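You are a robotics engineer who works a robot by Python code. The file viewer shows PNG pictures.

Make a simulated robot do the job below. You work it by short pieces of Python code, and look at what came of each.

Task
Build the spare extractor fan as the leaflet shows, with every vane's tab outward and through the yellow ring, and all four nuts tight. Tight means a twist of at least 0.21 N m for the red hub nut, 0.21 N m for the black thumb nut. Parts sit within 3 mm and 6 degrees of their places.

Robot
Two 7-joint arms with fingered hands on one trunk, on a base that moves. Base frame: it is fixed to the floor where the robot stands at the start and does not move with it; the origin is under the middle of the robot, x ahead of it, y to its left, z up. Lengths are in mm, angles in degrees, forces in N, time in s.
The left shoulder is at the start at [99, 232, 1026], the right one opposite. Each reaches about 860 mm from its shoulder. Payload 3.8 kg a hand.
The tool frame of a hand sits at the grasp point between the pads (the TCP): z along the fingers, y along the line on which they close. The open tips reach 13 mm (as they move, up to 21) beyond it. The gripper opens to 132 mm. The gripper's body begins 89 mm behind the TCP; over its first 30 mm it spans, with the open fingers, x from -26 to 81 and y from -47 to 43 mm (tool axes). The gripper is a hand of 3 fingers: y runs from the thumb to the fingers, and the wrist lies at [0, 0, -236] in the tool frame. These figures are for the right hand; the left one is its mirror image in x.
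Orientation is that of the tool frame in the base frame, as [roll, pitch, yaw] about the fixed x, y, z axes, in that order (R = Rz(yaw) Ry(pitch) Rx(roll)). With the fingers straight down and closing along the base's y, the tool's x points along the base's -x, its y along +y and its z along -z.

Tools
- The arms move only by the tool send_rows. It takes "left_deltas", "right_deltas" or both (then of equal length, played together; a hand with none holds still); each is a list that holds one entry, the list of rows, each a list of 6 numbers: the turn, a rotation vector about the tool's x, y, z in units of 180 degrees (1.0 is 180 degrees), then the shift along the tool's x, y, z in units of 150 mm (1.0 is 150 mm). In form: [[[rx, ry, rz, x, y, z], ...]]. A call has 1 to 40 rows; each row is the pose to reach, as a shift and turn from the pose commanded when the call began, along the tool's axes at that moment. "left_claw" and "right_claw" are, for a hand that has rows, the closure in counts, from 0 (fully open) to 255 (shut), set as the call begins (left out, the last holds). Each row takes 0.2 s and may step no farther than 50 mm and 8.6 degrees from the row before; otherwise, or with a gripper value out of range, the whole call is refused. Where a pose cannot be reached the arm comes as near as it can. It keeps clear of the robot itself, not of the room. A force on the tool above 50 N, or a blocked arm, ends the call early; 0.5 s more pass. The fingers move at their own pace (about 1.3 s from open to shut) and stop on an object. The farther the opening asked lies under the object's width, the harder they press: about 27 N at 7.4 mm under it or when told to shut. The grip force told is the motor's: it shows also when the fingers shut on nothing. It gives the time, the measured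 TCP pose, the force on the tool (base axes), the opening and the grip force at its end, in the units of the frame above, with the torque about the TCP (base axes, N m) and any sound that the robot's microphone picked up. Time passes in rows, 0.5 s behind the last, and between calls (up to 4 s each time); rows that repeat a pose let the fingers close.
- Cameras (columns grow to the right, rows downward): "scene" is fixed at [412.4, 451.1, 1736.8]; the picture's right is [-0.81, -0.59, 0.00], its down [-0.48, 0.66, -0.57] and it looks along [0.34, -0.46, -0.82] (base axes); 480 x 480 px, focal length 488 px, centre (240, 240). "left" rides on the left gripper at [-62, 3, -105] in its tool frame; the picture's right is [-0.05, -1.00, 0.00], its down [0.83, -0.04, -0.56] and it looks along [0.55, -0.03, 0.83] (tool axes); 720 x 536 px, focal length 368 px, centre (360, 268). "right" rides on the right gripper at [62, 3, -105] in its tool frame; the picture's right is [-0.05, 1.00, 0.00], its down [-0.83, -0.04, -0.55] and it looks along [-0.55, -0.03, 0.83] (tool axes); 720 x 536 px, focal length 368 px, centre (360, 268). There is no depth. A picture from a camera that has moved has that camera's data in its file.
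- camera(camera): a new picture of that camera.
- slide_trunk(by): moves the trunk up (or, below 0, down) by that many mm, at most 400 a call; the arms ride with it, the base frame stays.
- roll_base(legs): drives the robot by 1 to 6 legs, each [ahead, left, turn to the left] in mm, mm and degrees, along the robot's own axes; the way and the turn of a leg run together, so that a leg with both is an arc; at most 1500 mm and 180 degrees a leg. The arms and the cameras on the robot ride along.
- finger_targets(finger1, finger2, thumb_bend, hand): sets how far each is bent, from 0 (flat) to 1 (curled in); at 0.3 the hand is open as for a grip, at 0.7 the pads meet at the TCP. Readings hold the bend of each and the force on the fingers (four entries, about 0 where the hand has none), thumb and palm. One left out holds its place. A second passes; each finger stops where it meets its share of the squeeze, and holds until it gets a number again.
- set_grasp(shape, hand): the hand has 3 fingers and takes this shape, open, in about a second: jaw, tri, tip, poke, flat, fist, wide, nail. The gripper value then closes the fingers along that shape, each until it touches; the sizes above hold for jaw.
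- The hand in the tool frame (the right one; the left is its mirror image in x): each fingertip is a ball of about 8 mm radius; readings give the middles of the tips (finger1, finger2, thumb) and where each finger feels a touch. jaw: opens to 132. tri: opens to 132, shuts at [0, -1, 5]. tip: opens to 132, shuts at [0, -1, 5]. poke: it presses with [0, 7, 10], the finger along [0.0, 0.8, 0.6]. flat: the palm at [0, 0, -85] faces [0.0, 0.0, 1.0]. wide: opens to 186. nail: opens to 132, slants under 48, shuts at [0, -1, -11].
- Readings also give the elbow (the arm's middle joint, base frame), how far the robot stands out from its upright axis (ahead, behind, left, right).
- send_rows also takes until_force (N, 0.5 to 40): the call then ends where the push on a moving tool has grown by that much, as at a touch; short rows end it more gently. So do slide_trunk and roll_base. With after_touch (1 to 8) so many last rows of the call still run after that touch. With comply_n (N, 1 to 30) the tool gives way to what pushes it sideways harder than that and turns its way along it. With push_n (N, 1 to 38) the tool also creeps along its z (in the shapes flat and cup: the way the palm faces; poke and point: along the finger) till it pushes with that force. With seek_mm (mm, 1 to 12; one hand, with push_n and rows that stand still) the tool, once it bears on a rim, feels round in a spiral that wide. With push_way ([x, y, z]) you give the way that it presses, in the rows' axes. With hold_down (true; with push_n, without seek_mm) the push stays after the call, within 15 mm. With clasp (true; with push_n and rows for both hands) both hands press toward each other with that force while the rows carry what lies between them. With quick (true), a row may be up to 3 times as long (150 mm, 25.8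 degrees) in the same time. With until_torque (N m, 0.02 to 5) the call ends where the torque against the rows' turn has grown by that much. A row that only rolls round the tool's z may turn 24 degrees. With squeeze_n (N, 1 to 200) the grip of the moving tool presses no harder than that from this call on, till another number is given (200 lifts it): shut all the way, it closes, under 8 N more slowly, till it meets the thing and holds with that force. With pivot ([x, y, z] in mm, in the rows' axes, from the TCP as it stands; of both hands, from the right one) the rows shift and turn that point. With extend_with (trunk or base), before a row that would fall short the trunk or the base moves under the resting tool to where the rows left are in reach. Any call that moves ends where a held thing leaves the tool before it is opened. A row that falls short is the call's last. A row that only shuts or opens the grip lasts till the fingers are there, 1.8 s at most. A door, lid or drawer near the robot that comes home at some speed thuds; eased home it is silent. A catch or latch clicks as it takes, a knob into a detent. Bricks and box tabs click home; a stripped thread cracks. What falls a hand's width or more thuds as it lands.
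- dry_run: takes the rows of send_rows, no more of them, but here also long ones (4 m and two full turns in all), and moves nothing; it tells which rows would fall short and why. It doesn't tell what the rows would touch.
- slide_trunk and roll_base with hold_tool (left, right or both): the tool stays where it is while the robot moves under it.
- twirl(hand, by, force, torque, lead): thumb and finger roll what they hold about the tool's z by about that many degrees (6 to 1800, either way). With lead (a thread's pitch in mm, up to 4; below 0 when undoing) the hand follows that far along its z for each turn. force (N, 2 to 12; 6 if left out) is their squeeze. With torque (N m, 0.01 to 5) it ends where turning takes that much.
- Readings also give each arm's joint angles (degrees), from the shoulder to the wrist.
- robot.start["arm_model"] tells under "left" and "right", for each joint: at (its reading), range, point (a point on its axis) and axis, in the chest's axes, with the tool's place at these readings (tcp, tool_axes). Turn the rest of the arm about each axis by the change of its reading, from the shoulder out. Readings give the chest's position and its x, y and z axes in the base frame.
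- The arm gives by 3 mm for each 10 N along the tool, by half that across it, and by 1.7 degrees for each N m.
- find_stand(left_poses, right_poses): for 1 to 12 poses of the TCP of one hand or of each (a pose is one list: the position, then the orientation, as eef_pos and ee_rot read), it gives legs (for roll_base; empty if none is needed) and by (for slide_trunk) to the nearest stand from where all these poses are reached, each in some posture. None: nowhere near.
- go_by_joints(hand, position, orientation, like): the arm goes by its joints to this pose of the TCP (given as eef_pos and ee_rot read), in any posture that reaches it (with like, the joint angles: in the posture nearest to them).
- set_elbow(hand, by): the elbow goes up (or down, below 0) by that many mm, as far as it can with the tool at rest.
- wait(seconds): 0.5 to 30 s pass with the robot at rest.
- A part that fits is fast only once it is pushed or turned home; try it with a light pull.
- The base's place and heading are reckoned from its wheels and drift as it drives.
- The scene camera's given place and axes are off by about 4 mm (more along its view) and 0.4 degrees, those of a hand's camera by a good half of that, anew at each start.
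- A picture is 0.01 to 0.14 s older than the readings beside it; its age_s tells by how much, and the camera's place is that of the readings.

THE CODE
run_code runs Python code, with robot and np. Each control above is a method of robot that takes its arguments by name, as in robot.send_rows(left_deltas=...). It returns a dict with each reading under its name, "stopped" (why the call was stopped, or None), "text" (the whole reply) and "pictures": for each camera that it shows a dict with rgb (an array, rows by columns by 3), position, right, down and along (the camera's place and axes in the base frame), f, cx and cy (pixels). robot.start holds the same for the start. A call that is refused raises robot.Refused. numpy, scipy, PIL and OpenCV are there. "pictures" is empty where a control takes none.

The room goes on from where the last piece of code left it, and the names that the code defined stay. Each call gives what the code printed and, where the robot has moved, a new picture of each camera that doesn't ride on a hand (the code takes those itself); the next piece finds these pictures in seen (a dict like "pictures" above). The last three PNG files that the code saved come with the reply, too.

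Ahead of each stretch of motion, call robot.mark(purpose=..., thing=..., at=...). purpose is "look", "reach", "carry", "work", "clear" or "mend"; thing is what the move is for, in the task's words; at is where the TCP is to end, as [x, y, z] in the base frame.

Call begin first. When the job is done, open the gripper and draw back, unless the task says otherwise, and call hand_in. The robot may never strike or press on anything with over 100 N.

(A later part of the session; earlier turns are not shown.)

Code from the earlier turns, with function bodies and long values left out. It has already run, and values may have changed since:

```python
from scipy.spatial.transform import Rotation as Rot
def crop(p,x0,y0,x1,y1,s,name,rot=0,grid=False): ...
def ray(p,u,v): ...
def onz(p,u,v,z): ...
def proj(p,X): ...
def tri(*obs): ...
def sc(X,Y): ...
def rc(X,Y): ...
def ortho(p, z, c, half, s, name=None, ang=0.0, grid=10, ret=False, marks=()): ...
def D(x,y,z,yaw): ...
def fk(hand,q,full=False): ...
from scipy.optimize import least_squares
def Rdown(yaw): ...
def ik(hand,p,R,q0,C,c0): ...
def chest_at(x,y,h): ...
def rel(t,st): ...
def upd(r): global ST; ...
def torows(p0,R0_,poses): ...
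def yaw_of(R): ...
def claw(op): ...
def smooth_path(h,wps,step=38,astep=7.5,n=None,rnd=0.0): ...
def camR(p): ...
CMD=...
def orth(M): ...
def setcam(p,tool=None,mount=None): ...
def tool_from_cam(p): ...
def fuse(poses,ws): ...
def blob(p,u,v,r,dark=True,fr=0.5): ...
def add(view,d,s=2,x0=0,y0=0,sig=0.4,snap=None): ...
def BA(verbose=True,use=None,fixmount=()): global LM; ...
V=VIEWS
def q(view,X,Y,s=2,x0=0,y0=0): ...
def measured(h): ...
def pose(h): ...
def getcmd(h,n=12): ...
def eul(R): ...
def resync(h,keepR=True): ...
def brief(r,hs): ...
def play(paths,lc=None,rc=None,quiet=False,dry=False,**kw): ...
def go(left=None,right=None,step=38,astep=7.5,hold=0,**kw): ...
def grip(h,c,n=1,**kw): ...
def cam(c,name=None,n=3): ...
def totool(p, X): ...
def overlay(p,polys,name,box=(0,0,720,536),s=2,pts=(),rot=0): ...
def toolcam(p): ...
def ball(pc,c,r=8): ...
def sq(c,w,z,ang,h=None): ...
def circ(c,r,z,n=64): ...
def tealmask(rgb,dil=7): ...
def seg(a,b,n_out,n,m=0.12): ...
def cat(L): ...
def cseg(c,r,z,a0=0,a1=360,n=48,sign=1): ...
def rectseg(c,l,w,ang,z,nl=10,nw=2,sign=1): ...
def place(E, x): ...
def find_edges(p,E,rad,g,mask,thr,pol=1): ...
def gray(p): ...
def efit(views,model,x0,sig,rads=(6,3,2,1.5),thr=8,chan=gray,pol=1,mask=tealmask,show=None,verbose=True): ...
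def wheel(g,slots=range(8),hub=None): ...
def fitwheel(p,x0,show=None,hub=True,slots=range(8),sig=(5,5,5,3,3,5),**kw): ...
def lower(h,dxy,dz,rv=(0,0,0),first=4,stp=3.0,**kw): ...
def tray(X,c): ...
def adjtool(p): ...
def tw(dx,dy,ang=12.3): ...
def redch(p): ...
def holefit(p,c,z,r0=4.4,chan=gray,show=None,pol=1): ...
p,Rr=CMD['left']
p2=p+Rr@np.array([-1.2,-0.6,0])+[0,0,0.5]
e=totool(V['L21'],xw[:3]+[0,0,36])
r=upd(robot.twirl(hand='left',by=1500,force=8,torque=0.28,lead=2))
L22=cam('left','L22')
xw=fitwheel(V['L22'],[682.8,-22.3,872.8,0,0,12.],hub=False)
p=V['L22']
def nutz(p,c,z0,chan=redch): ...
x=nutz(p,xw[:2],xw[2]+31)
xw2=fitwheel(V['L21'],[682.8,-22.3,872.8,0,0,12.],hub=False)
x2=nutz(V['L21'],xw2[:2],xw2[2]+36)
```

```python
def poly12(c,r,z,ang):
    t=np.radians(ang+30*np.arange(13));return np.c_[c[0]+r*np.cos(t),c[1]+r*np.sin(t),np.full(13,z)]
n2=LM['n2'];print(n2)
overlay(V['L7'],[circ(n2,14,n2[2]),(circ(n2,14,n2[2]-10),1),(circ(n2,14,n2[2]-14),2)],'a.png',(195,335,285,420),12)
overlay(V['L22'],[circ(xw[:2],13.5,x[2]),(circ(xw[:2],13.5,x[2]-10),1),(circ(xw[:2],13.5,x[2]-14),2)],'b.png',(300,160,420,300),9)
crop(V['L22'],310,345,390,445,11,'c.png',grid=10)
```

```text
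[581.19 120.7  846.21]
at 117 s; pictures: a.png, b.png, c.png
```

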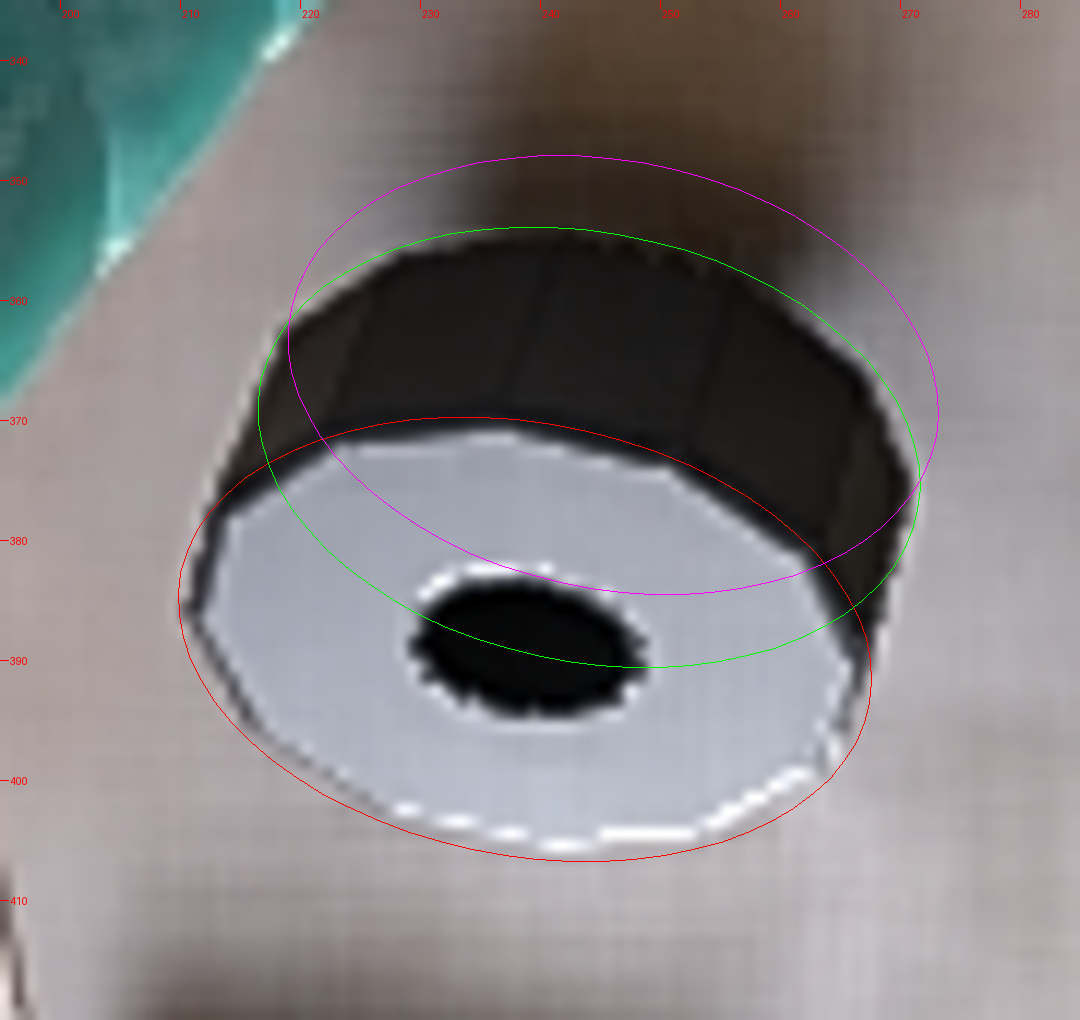

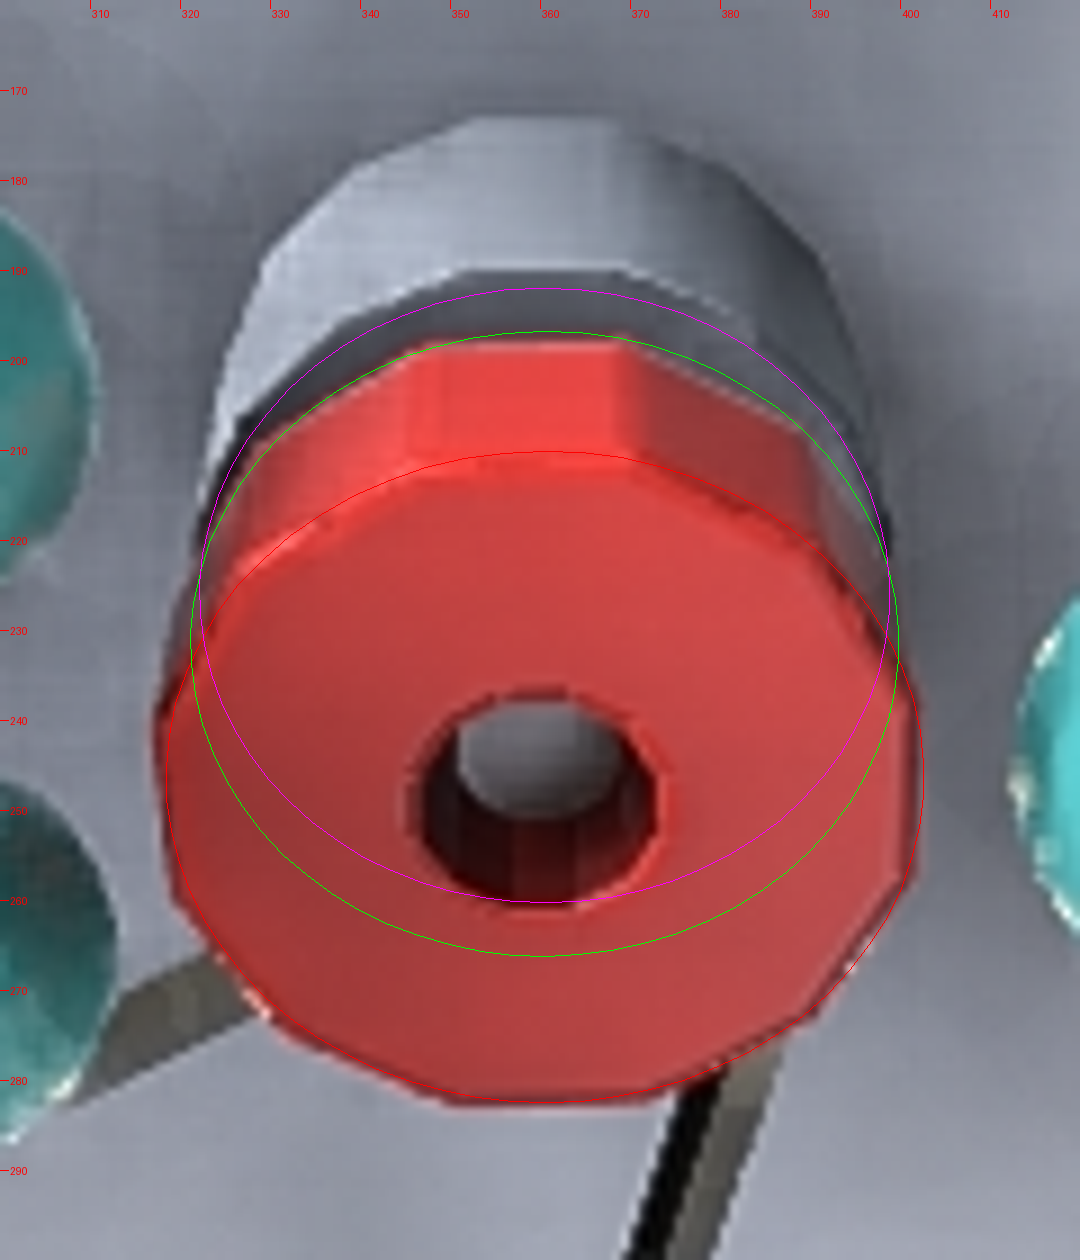

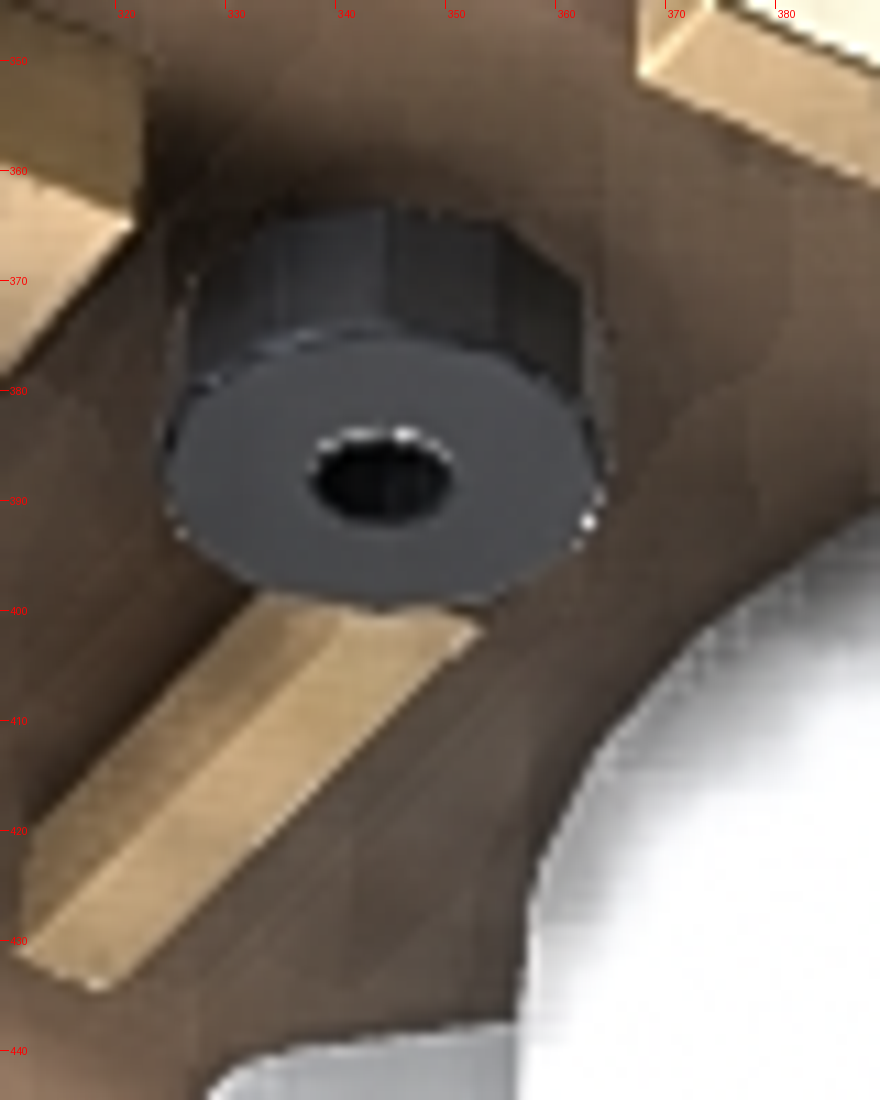

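```python
r=upd(robot.twirl(hand='left',by=540,force=8,torque=0.28,lead=1.5));brief(r,['left']);print(r['left_fingertips'],r['left_joint angles'])
resync('left',False);print(CMD['left'][0],eul(CMD['left'][1]))
L23=cam('left','L23');crop(L23,0,0,720,536,2,'a.png')
xw=fitwheel(V['L23'],[682.4,-21.8,873.2,0,0,11.],hub=False)
x=nutz(V['L23'],xw[:2],xw[2]+30.5);print('nut top above wheel',x[2]-xw[2])
```

```text
left pos [677.2, -17.5, 902.6] rot [179.2, -0.1, 177.4] err [-5.   3.5  0.1] F [-0.7, -0.5, -1.0] T [0.0, -0.01, 0.05] open 28.0 grip 0.0
   ['clock: 178.5', 'fingers rolled: 401.0', 'strokes: 7', 'stopped: the twist at the wrist rose to the torque asked for'] | stopped: the twist at the wrist rose to the torque asked for
[[-11.9, 22.2, 5.6], [11.5, 23.5, 6.0], [0.5, -23.1, 4.2]] [95.2, 31.3, -71.0, 106.7, -95.5, 92.7, -7.5]
[678.35 -17.59 903.49] [179.35  -0.02 177.62]
cam L23 tool [677.71 -17.89 903.09] camerr [-0.9 -0.9 -0.5]
fit [683.72 -23.68 873.12   1.58  12.59  10.38] 
  +- [0.42 0.18 1.59 1.22 3.41 0.18] n 36 / 192 mad 0.39
fit [683.72 -26.   903.94] 
  +- [0.1  0.18 0.36] n 7 / 36 mad 0.3
nut top above wheel 30.82777888661235
at 178 s; pictures: scene, a.png
```

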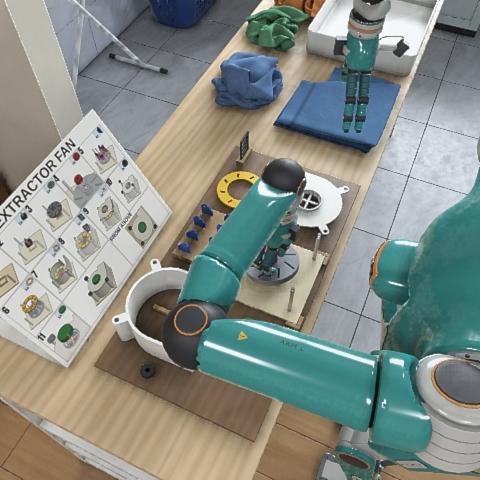

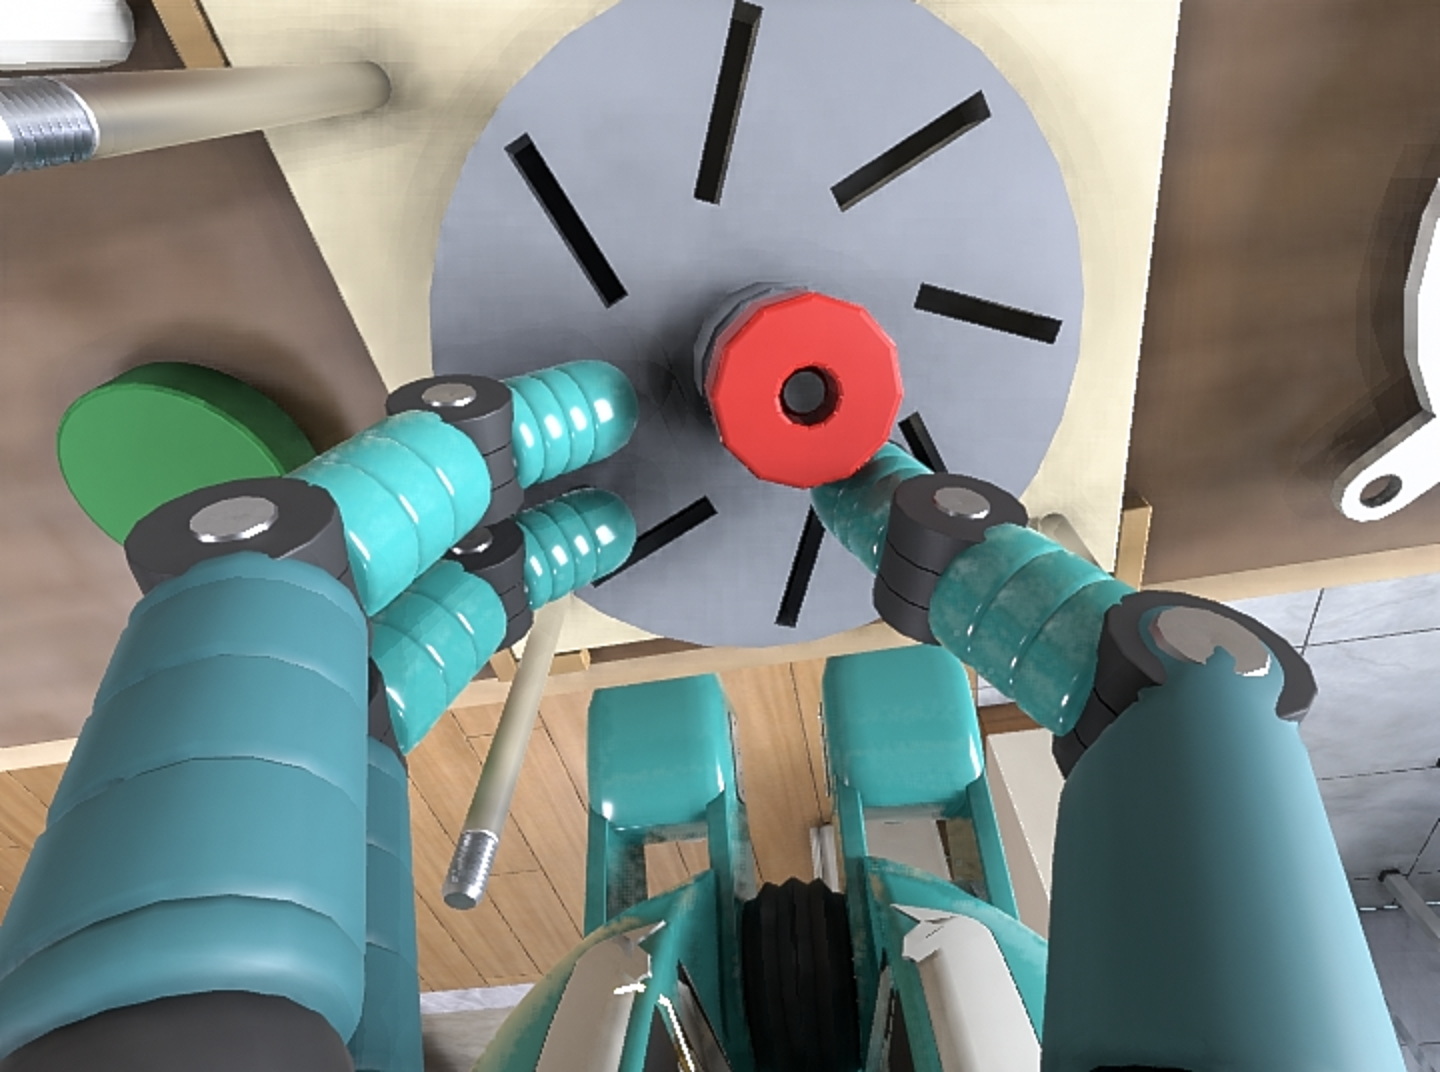

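```python
print(r['left_finger forces'],r.get('left_touch'),r['left_mean force'])
p=V['L23']
# slot end points picked by eye (outer, inner), going round
pix=np.array([[(749,3),(707,201)],[(985,103),(837,200)],[(1058,333),(918,295)],[(787,626),(818,507)],[(597,583),(712,505)],[(516,141),(618,301)]])/2
def slotends(k):
    c=41*np.array([np.cos(np.radians(45*k)),np.sin(np.radians(45*k)),0]);u=np.array([np.cos(np.radians(45*k-25)),np.sin(np.radians(45*k-25)),0])*14.25
    return c+u,c-u
ks=[0,-1,-2,-4,-5,-7]
Pm=np.array([slotends(k) for k in ks]).reshape(-1,3)
def res(x): return (proj(p,place((Pm,Pm,Pm),x)[0])-pix.reshape(-1,2)).ravel()
s=least_squares(res,[685,-25,878,0,10,10],loss='soft_l1');print(s.x,s.fun.round(1))
xw=fitwheel(p,s.x,hub=False,show='a.png')
R3=cam('right','R3');crop(R3,450,60,720,330,4,'b.png')
S2=cam('scene');crop(S2,215,215,335,335,8,'c.png')
```

```text
[0.0, 0.0, 0.0, 0.0, 1.1, 0.0] [None, None, [-6.6, -17.2, 4.0]] [-0.93, -0.13, 1.07]
[690.43 -26.23 879.18   7.33  12.54  11.16] [ 0.2  0.2 -0.1  0.4  0.3 -0.  -0.3  0.2 -0.1 -0.4 -0.1  0.  -0.3  0.6
  3.5 -3.9 -3.8 -0.6  0.5  0.1 -0.3 -0.2  0.2  0.7]
fit [690.39 -26.08 879.05   6.83  12.    11.08] 
  +- [0.05 0.03 0.13 0.22 0.19 0.05] n 136 / 192 mad 0.09
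cam R3 tool [ 704.62 -294.64 1109.8 ] camerr [0.7 0.6 0.5]
at 178 s; pictures: a.png, b.png, c.png
```

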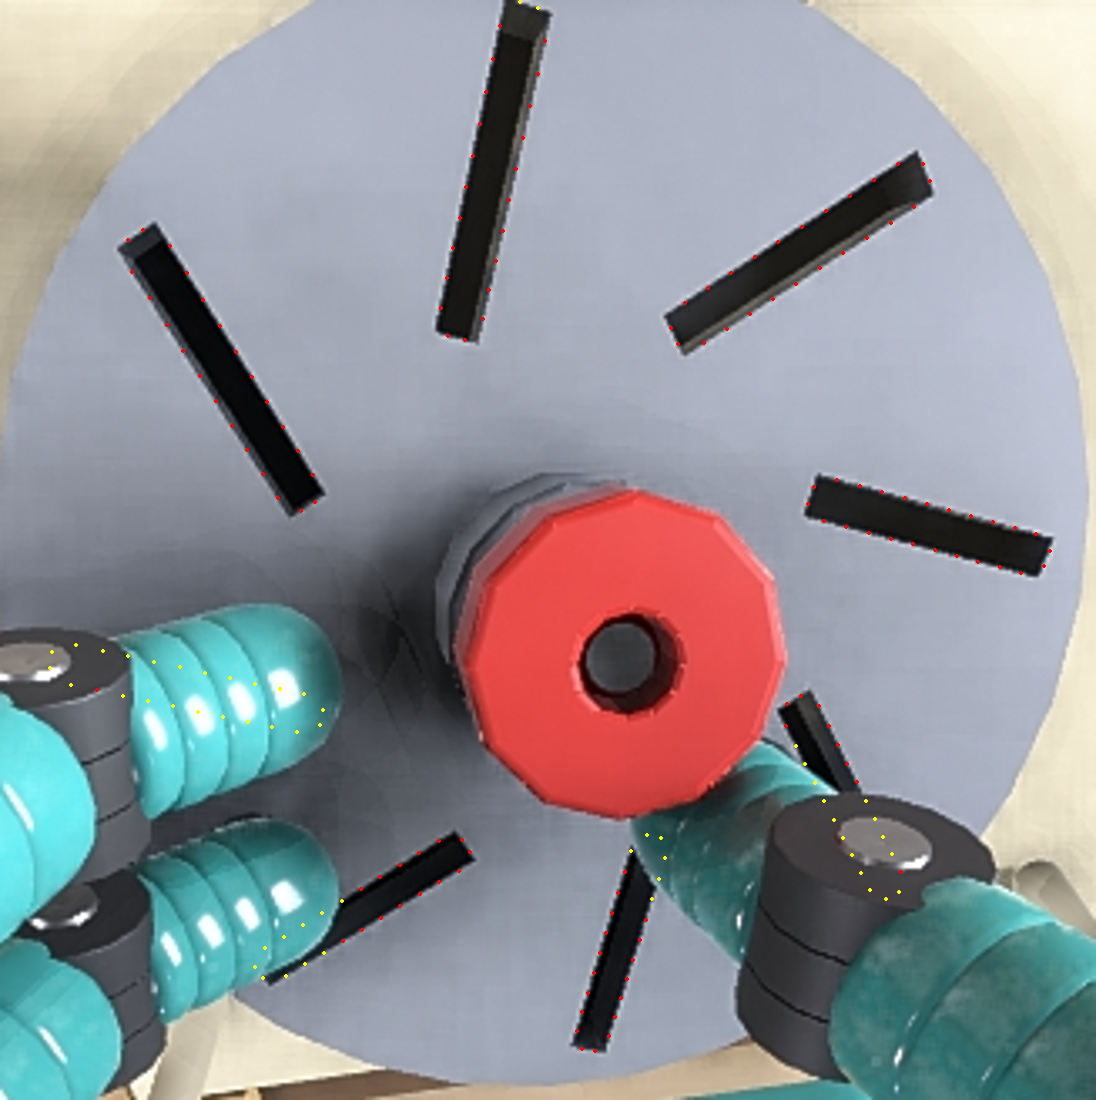

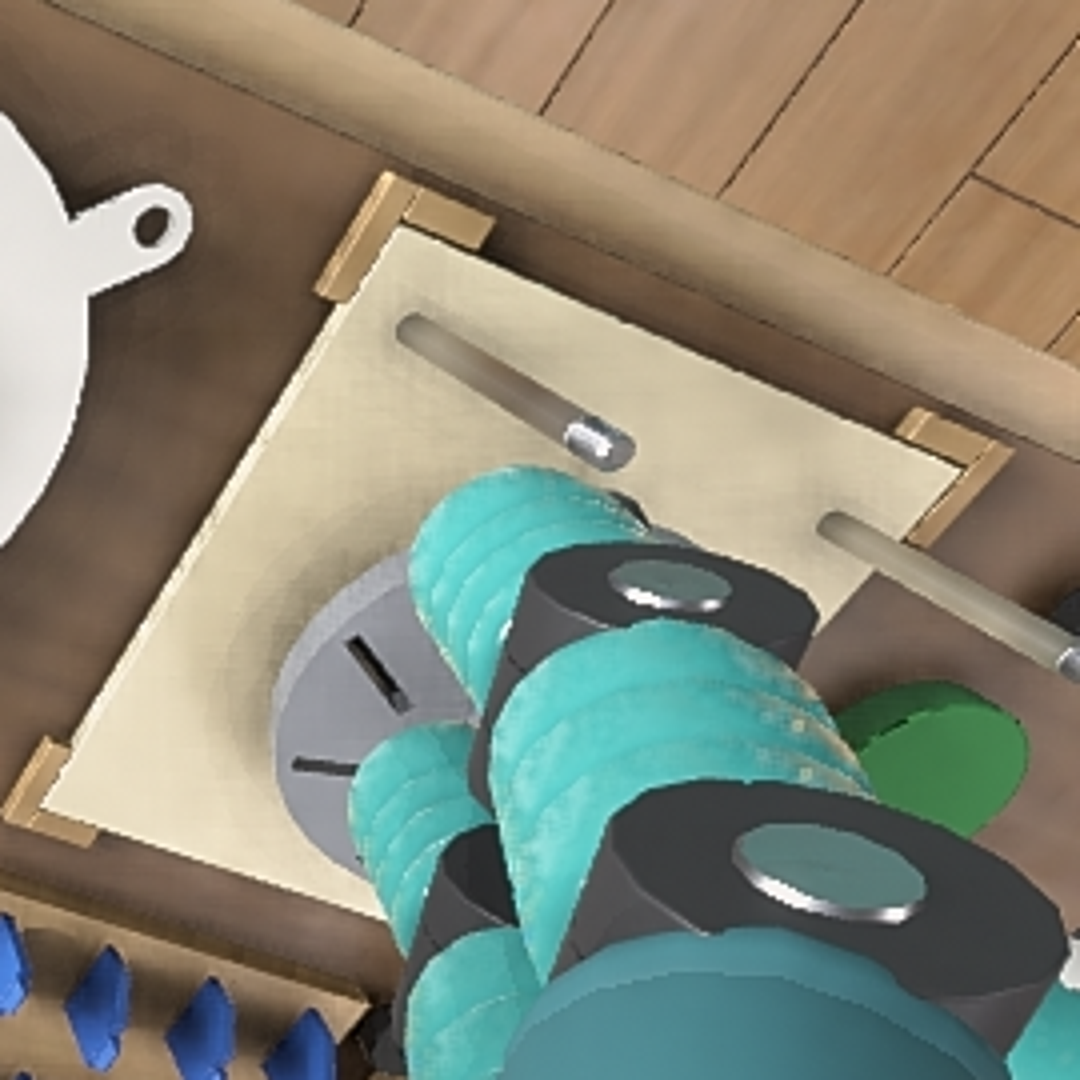

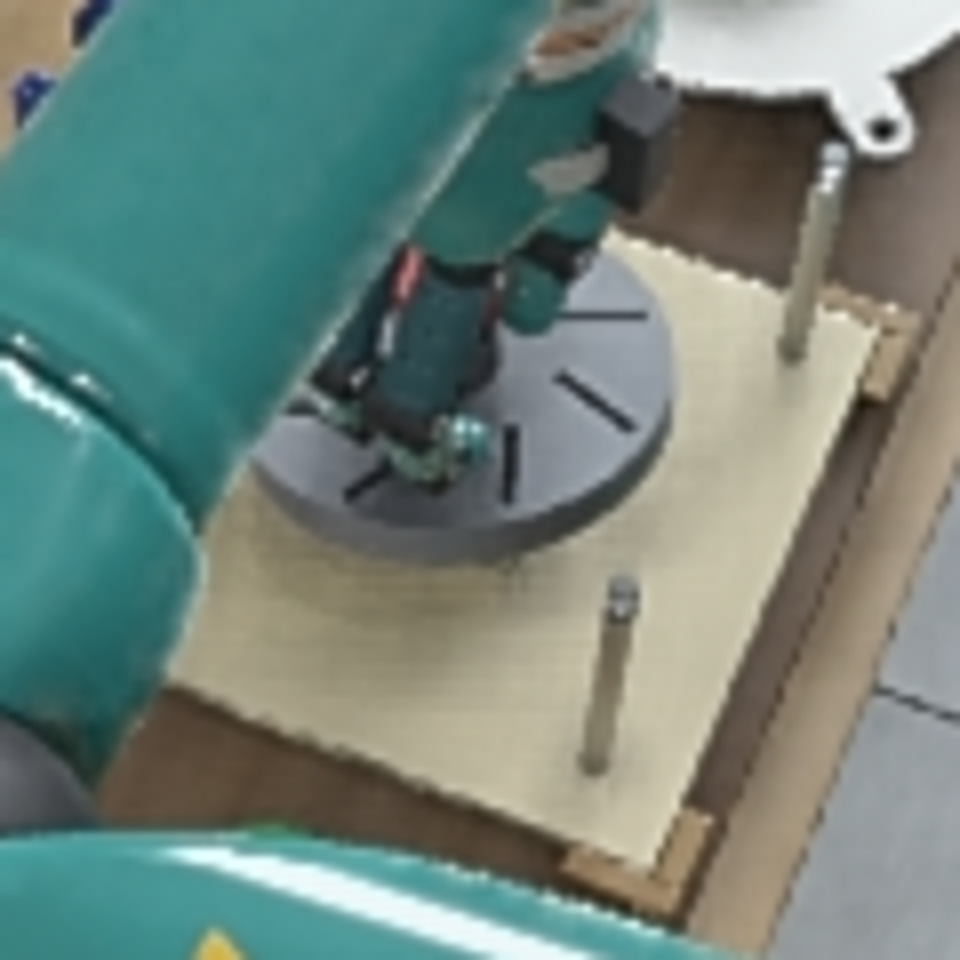

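```python
robot.mark(purpose="mend",thing="motor",at=[678,-17.6,903])
r=grip('left',claw(50),squeeze_n=6)
L24=cam('left','L24');crop(L24,0,0,720,536,2,'a.png')
```

```text
left pos [677.7, -17.2, 902.7] rot [179.2, -0.1, 177.7] err [-0.7  0.4 -0.8] F [0.0, 0.2, 0.0] T [-0.02, 0.02, 0.03] open 49.8 grip 0.0
   ['clock: 179.3'] | stopped: None
   tips [[-12.9, 33.1, 5.0], [11.8, 33.1, 5.8], [-0.2, -34.8, 3.5]] ff [0.1, 0.1, 0.0, 0.0, 0.0, 0.0] {}
cam L24 tool [678.   -17.69 903.18] camerr [-0.5 -0.5 -0.3]
at 179 s; pictures: scene, a.png
```

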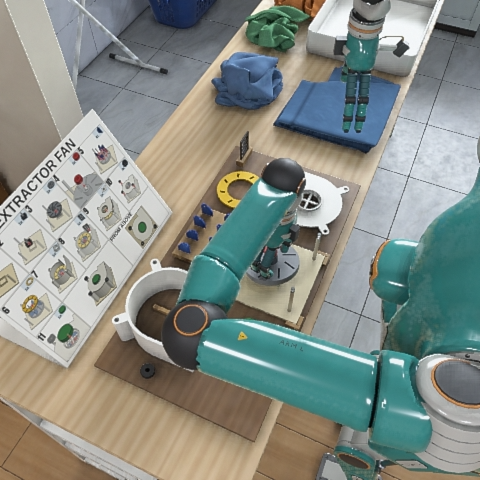

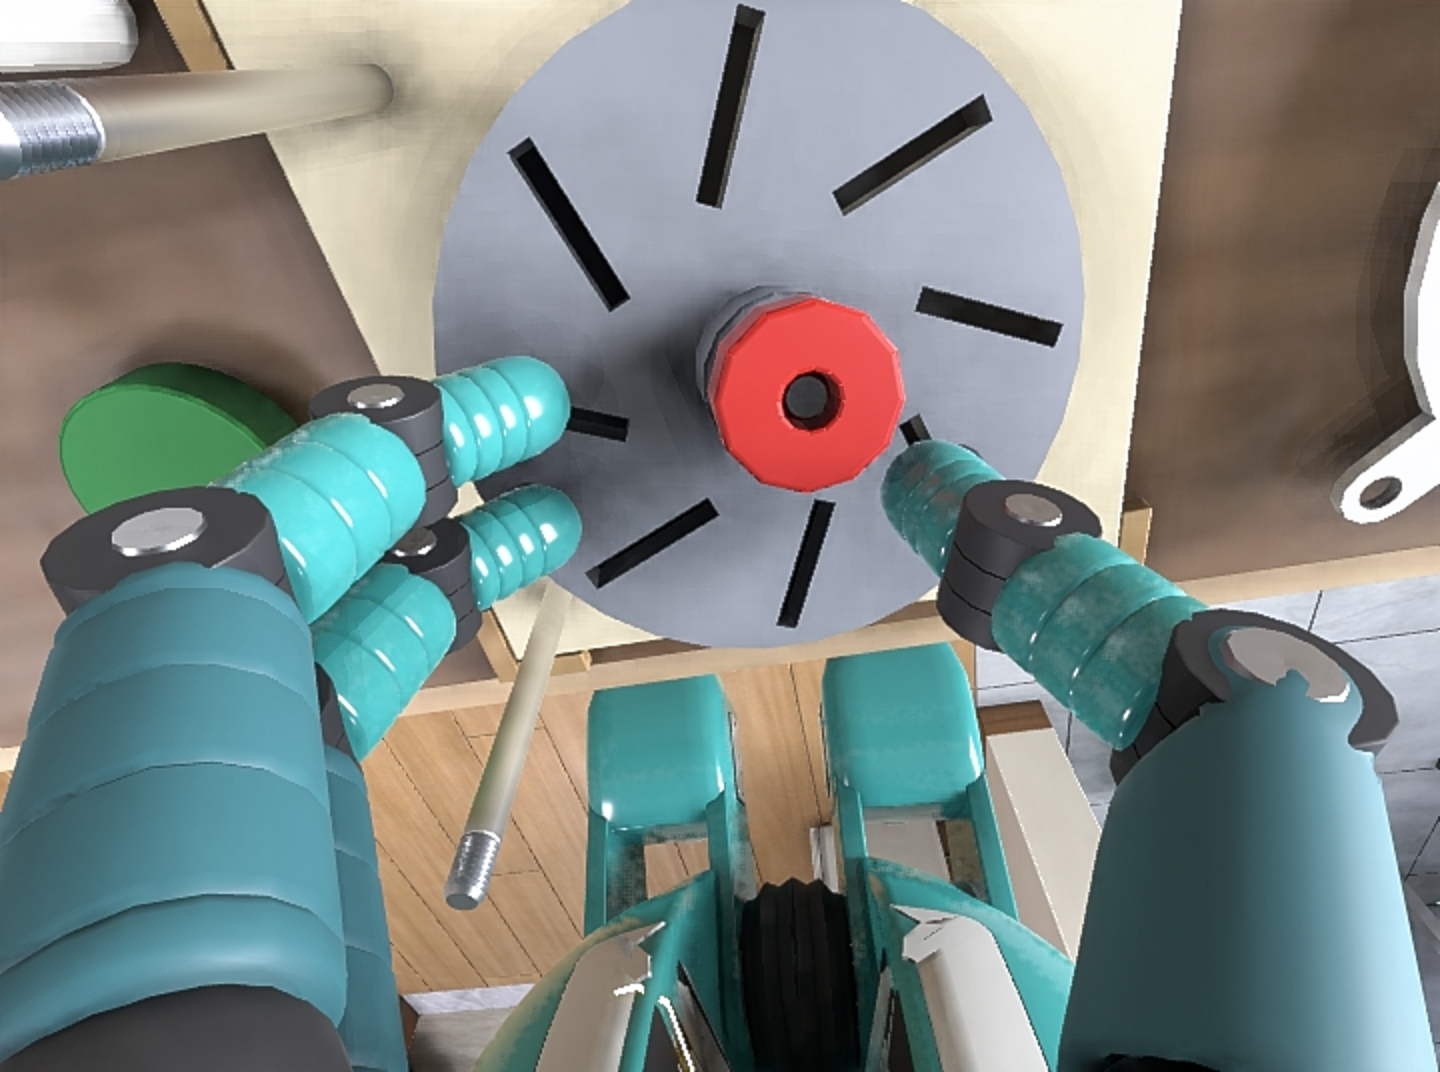

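```python
p=V['L24']
xw=fitwheel(p,xw,hub=False)
def axis_of(x): return Rot.from_rotvec(np.radians([x[3],x[4],0])).as_matrix()[:,2]
a=axis_of(xw)
xn=efit(p,lambda x,i:place(cseg(x[:2],4.33,x[2],n=36),xw),[0,0,30.5],[0.4,0.4,4],rads=(6,3,2,1.5),chan=redch,thr=4)
def knob(z,ph,r=13.9):
    L=[]
    for k in range(12):
        a0,a1=np.radians([ph+30*k,ph+30*k+30]);am=(a0+a1)/2
        L.append(seg((r*np.cos(a0),r*np.sin(a0),z),(r*np.cos(a1),r*np.sin(a1),z),(np.cos(am),np.sin(am),0),4))
    return cat(L)
top=place((np.array([xn]),)*3,xw)[0][0];print('nut top',top,'axis',a,'bottom',xw[:3]-34*a)
def vpost(c,z0=838.5,z1=929.4,r=4): return [circ(c,r,z0),circ(c,r,z1),np.array([[c[0],c[1],z0],[c[0],c[1],z1]])]
overlay(p,vpost(LM['p2'])+vpost(LM['p3'])+[(place((circ((0,0),14,xn[2]),)*3,xw)[0],1),(circ(LM['covC'],4.5,LM['covC'][2]),1)],'a.png',s=2)
```

```text
fit [690.05 -26.22 878.95   6.78  11.74  11.19] 
  +- [0.04 0.03 0.1  0.19 0.17 0.04] n 158 / 192 mad 0.09
fit [-0.6  -0.59 29.52] 
  +- [0.17 0.13 0.67] n 36 / 36 mad 0.14
nut top [695.57 -30.38 907.67] axis [ 0.2  -0.12  0.97] bottom [683.15 -22.23 845.9 ]
at 179 s; pictures: a.png
```

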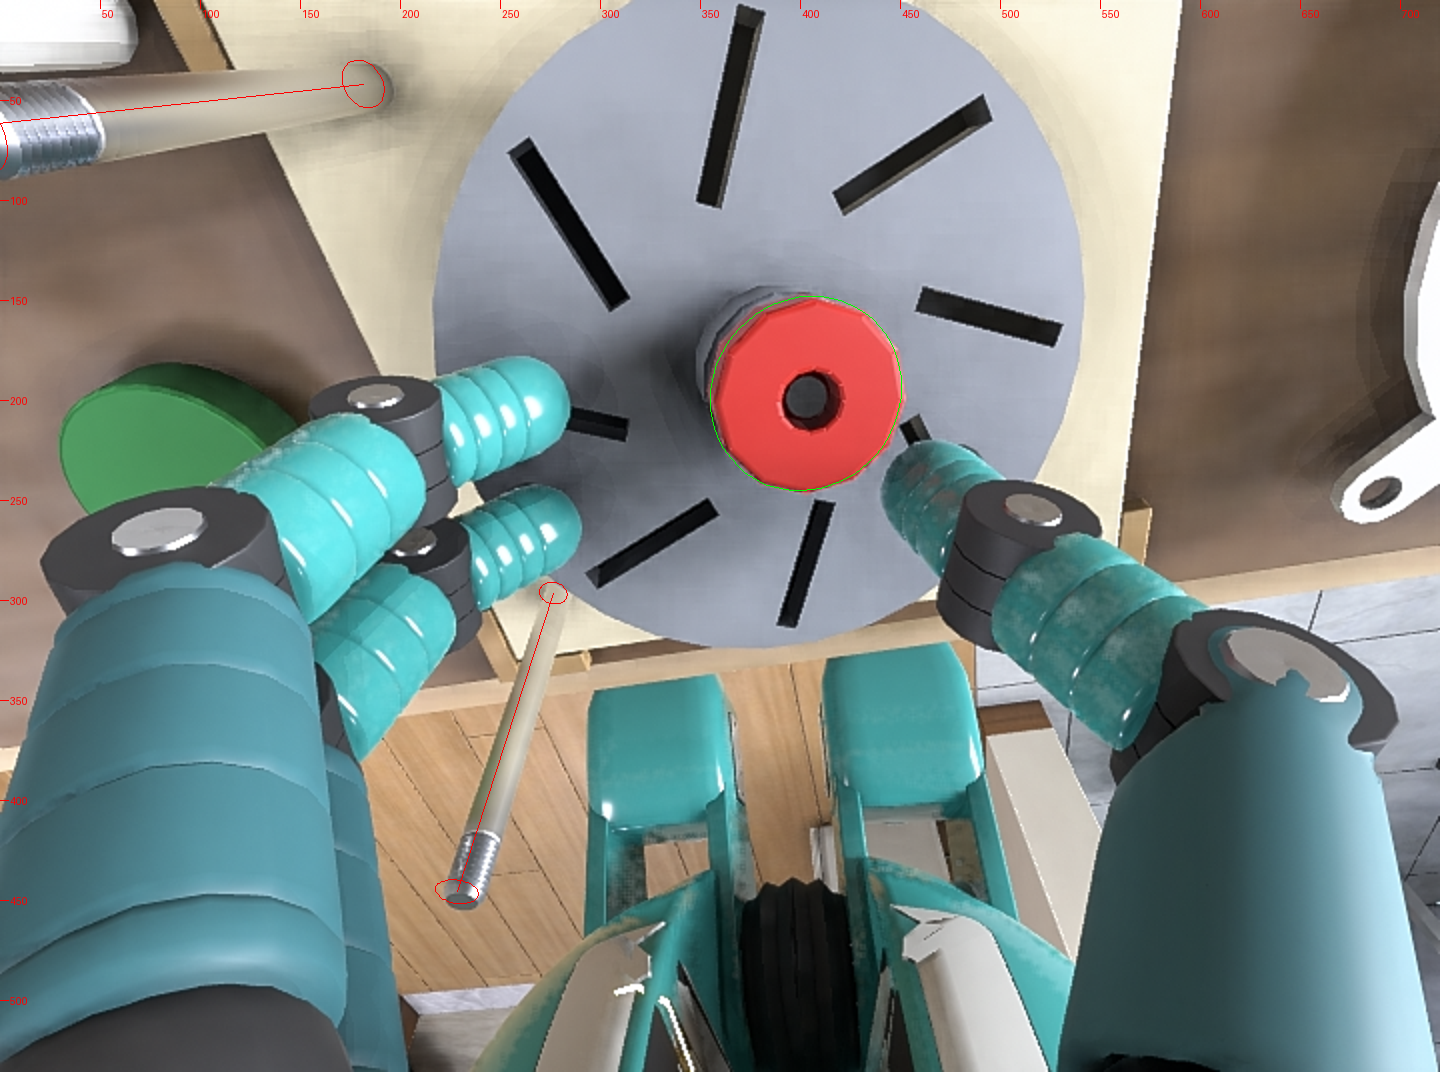

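```python
Rt=Rot.from_rotvec(np.radians([xw[3],xw[4],0])).as_matrix()
Rg=Rt@Rdown(177.6);topc=xw[:3]+30*a+[-0.2,-0.2,0]
pg=topc-0.8*a-Rg@np.array([0,0.5,0])
robot.mark(purpose="mend",thing="motor",at=pg.round(1).tolist())
p0=CMD['left'][0]
r=go(left=[((p0+pg)/2+[0,-1.5,3],orth(CMD['left'][1]+Rg)),(pg,Rg)],step=8,astep=4,lc=claw(42),squeeze_n=22)
L25=cam('left','L25');crop(L25,0,0,720,536,2,'a.png')
xw=fitwheel(V['L25'],xw,hub=False);a=axis_of(xw);print(totool(V['L25'],xw[:3]+30*a),adjtool(V['L25'])[1].T@a,r['left_fingertips'])
```

```text
left pos [695.3, -30.3, 907.0] rot [173.4, -12.3, 178.4] err [-0.5  0.  -0.3] F [0.7, -0.1, 0.6] T [0.03, 0.0, 0.0] open 41.8 grip 0.0
   ['clock: 180.6'] | stopped: None
cam L25 tool [695.6  -30.75 907.11] camerr [-0.1 -1.1 -0.3]
fit [691.19 -25.94 878.72   6.95  11.78  11.12] 
  +- [0.07 0.03 0.11 0.18 0.16 0.06] n 128 / 192 mad 0.09
[-1.46  1.37 -0.94] [ 0. -0. -1.] [[-12.4, 28.6, 5.9], [10.8, 29.3, 4.8], [-0.1, -29.7, 3.5]]
at 181 s; pictures: scene, a.png
```

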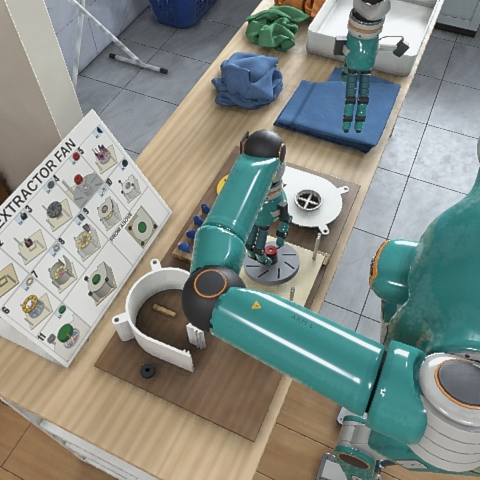

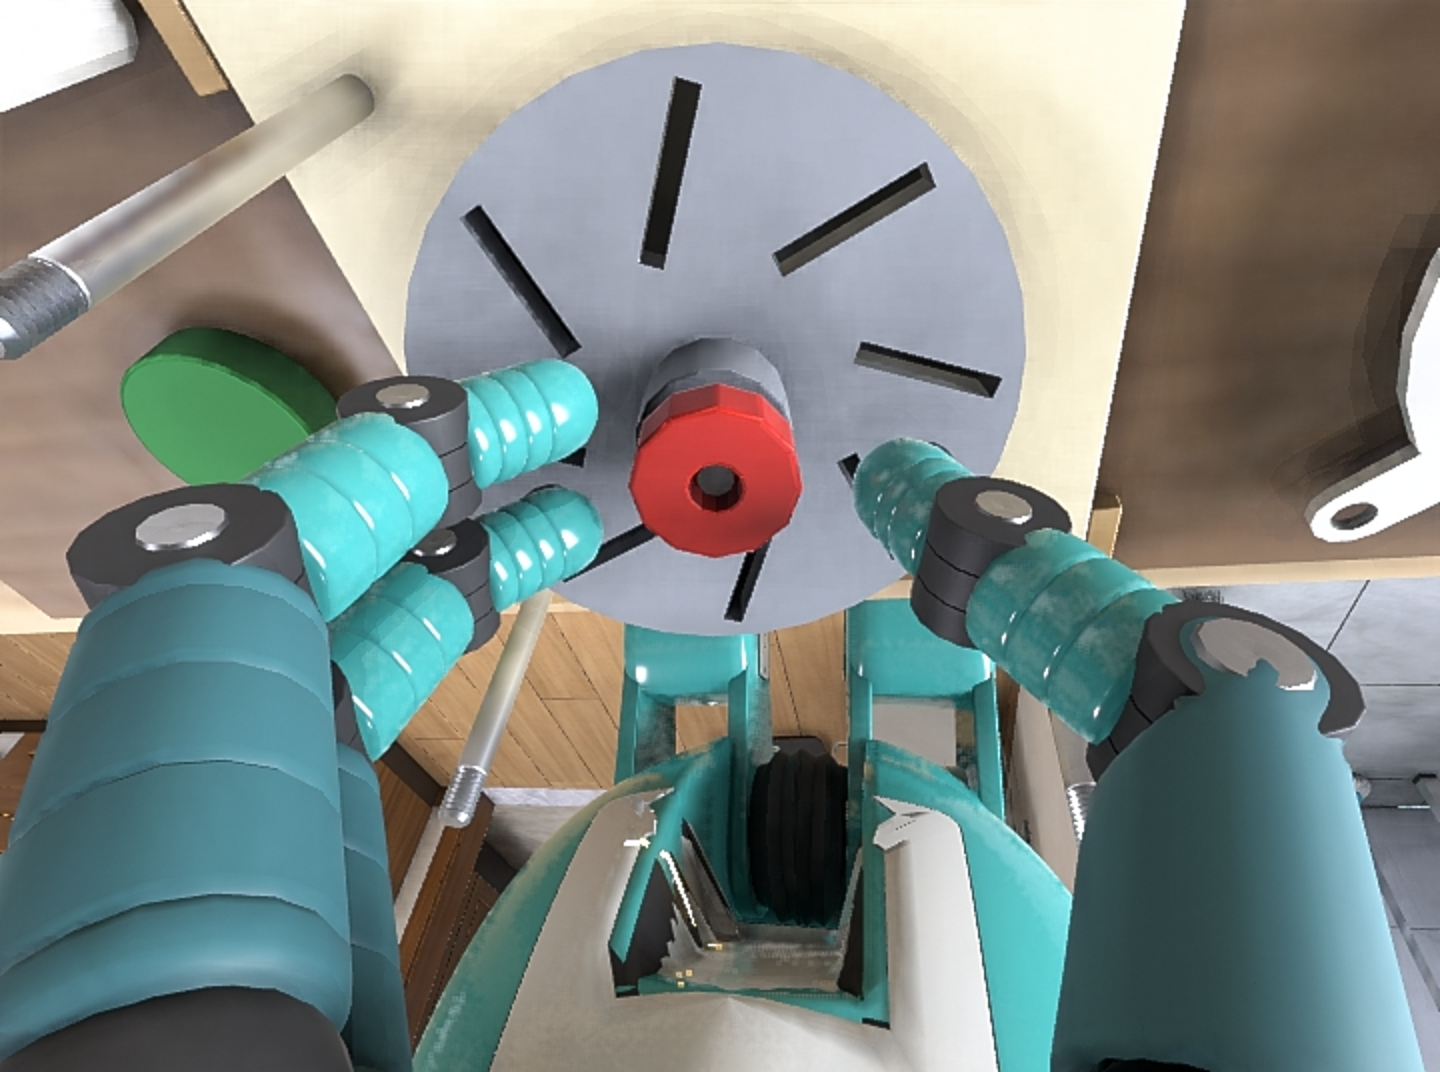

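```python
p,Rr=CMD['left'];p2=p+Rr@np.array([-0.8,0.5,0])
r=play({'left':[(p2,Rr)]*4},lc=255,squeeze_n=22);print(r['left_fingertips'],r['left_finger forces'],r.get('left_touch'))
L26=cam('left','L26');xw=fitwheel(V['L26'],xw,hub=False);a=axis_of(xw)
t,Ra=adjtool(V['L26']);bt=totool(V['L26'],xw[:3]-34*a);print('bottom in tool',bt,Ra.T@a)
if r['left_opening']>17:
    p,Rr=CMD['left'];b0=p+Rr@bt;Rend=Rot.from_euler('z',11.7-xw[5],degrees=True).as_matrix()@Rot.from_rotvec(-np.radians([xw[3],xw[4],0])).as_matrix()@Rr
    rv=Rot.from_matrix(Rend@Rr.T).as_rotvec();b1=np.array([683.4,-22.3,850.5]);path=[]
    for f,g in ((0,.15),(.05,.45),(.2,.7),(.4,.9),(.6,1),(.8,1),(.93,1),(1,1)):
        Rk=Rot.from_rotvec(rv*f).as_matrix()@Rr;path.append((b0+(b1-b0)*g-Rk@bt,Rk))
    r=play({'left':path},until_force=12)
    L27=cam('left','L27');crop(L27,0,0,720,536,2,'a.png')
    xw=fitwheel(V['L27'],[683.4,-22.3,884.5,0,0,11.7],hub=False)
```

```text
left pos [696.5, -29.7, 904.6] rot [173.4, -12.1, 178.5] err [-0.1  0.2 -2.6] F [0.3, 1.6, 1.0] T [-0.01, -0.02, -0.02] open 14.9 grip 21.8
   ['clock: 182.7'] | stopped: None
[[-12.2, 1.2, 2.4], [12.1, 21.5, 4.4], [0.5, -15.3, 4.0]] [0.0, 5.1, 0.0, 0.1, 4.5, 0.1] [None, [13.6, 16.3, 5.7], [4.7, -10.1, 3.4]]
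cam L26 tool [696.29 -30.01 906.05] camerr [-0.7 -0.5 -1.2]
fit [689.81 -25.73 879.29  12.31   9.52   9.69] 
  +- [0.17 0.08 0.33 0.73 0.52 0.14] n 31 / 192 mad 0.36
bottom in tool [-0.29  4.17 61.66] [ 0.03 -0.1  -0.99]
at 183 s; pictures: scene
```

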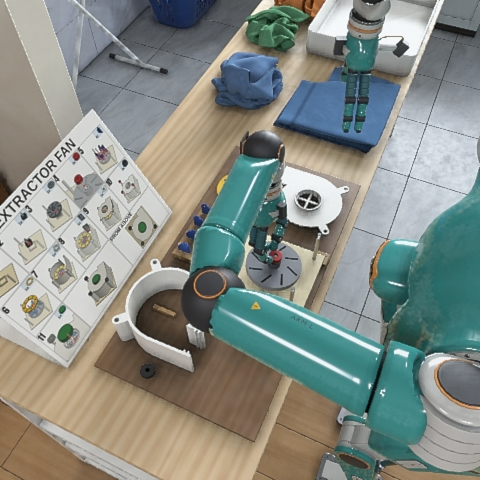

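```python
crop(V['L26'],0,0,720,536,2,'a.png')
```

```text
at 183 s; pictures: a.png
```

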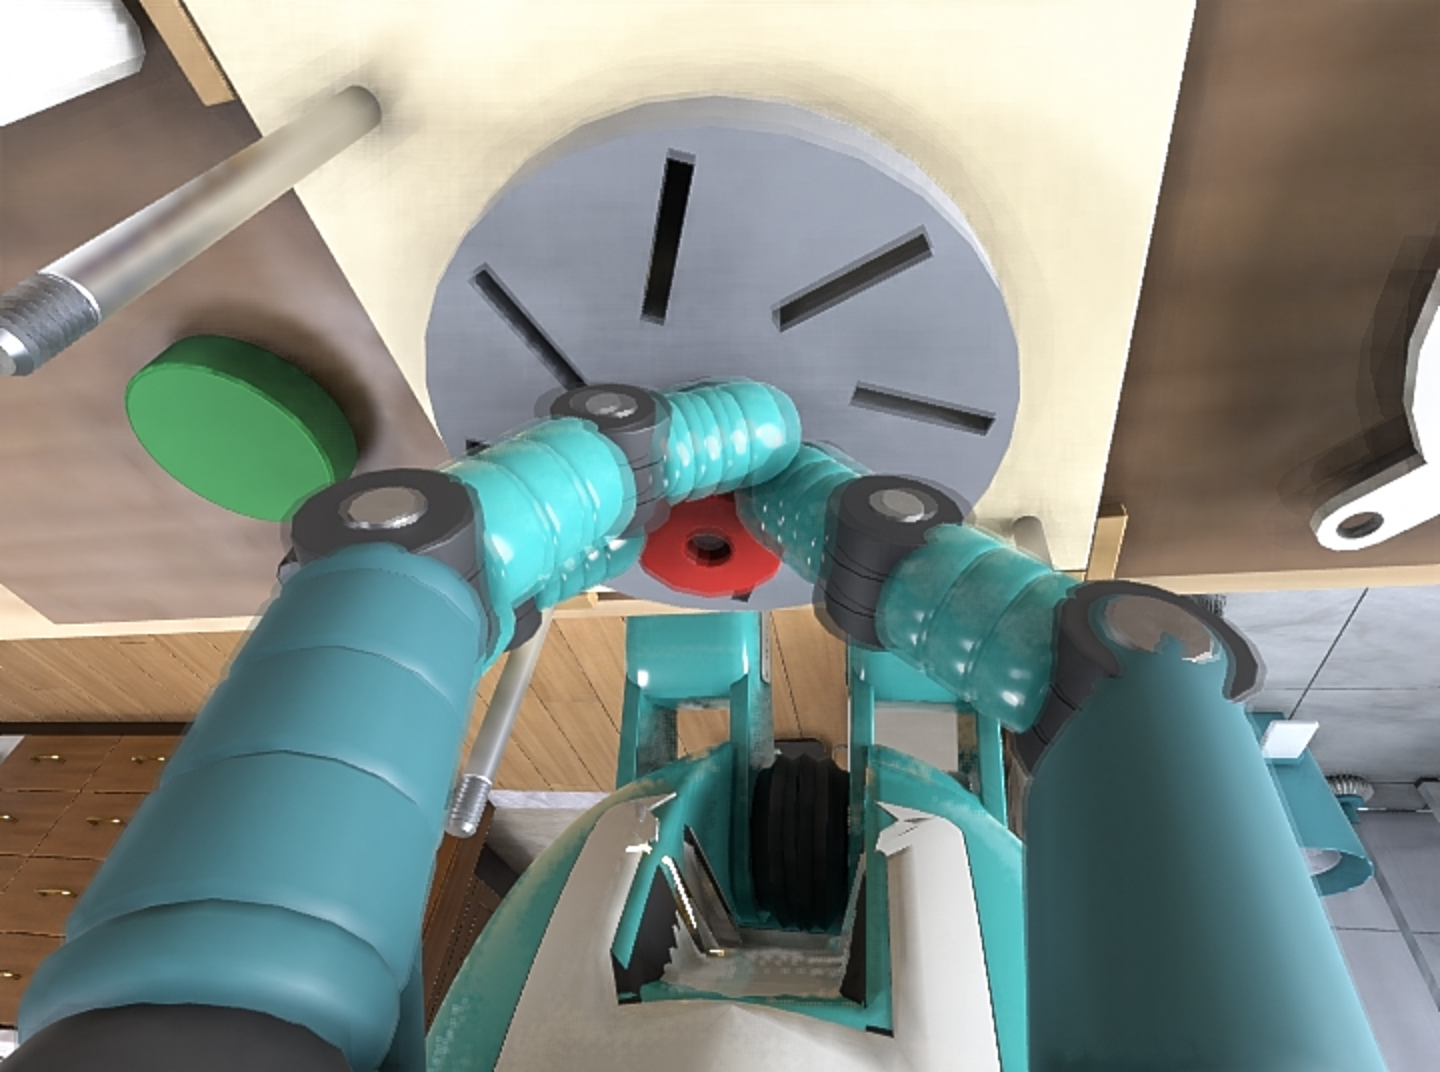

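```python
L27=cam('left','L27',n=1);L27=cam('left','L27');crop(L27,0,0,720,536,2,'a.png')
x=robot.dry_run(left_deltas=[[[0,0,0,0,0,0]]]);print(x['text'])
pix=np.array([[(681,162),(652,322)],[(927,243),(778,322)],[(992,425),(856,396)],[(480,274),(585,388)]])/2
Pm=np.array([slotends(k) for k in (0,-1,-2,-7)]).reshape(-1,3);p=V['L27']
s=least_squares(lambda x:(proj(p,place((Pm,Pm,Pm),x)[0])-pix.reshape(-1,2)).ravel(),[685,-25,878,0,0,10],loss='soft_l1');print(s.x)
xw=fitwheel(p,s.x,hub=False,show='b.png');a=axis_of(xw);print('bottom',xw[:3]-34*a,'nut in tool',totool(p,xw[:3]+25*a))
```

```text
cam L27 tool [696.29 -30.01 906.05] camerr [-0.7 -0.5 -1.2]
cam L27 tool [696.29 -30.01 906.05] camerr [-0.7 -0.5 -1.2]
every row is in reach
left fingertips at the last pose, as now bent (base frame): [[708.0, -33.0, 904.0], [685.0, -8.0, 907.0], [696.0, -40.0, 905.0]]
[682.42 -25.66 873.85   2.38  -2.5   12.44]
fit [682.62 -25.36 875.26   3.38  -1.72  11.98] 
  +- [0.11 0.06 0.14 0.13 0.17 0.08] n 107 / 192 mad 0.12
bottom [683.64 -23.35 841.33] nut in tool [12.97  1.76  9.  ]
at 183 s; pictures: scene, a.png, b.png
```

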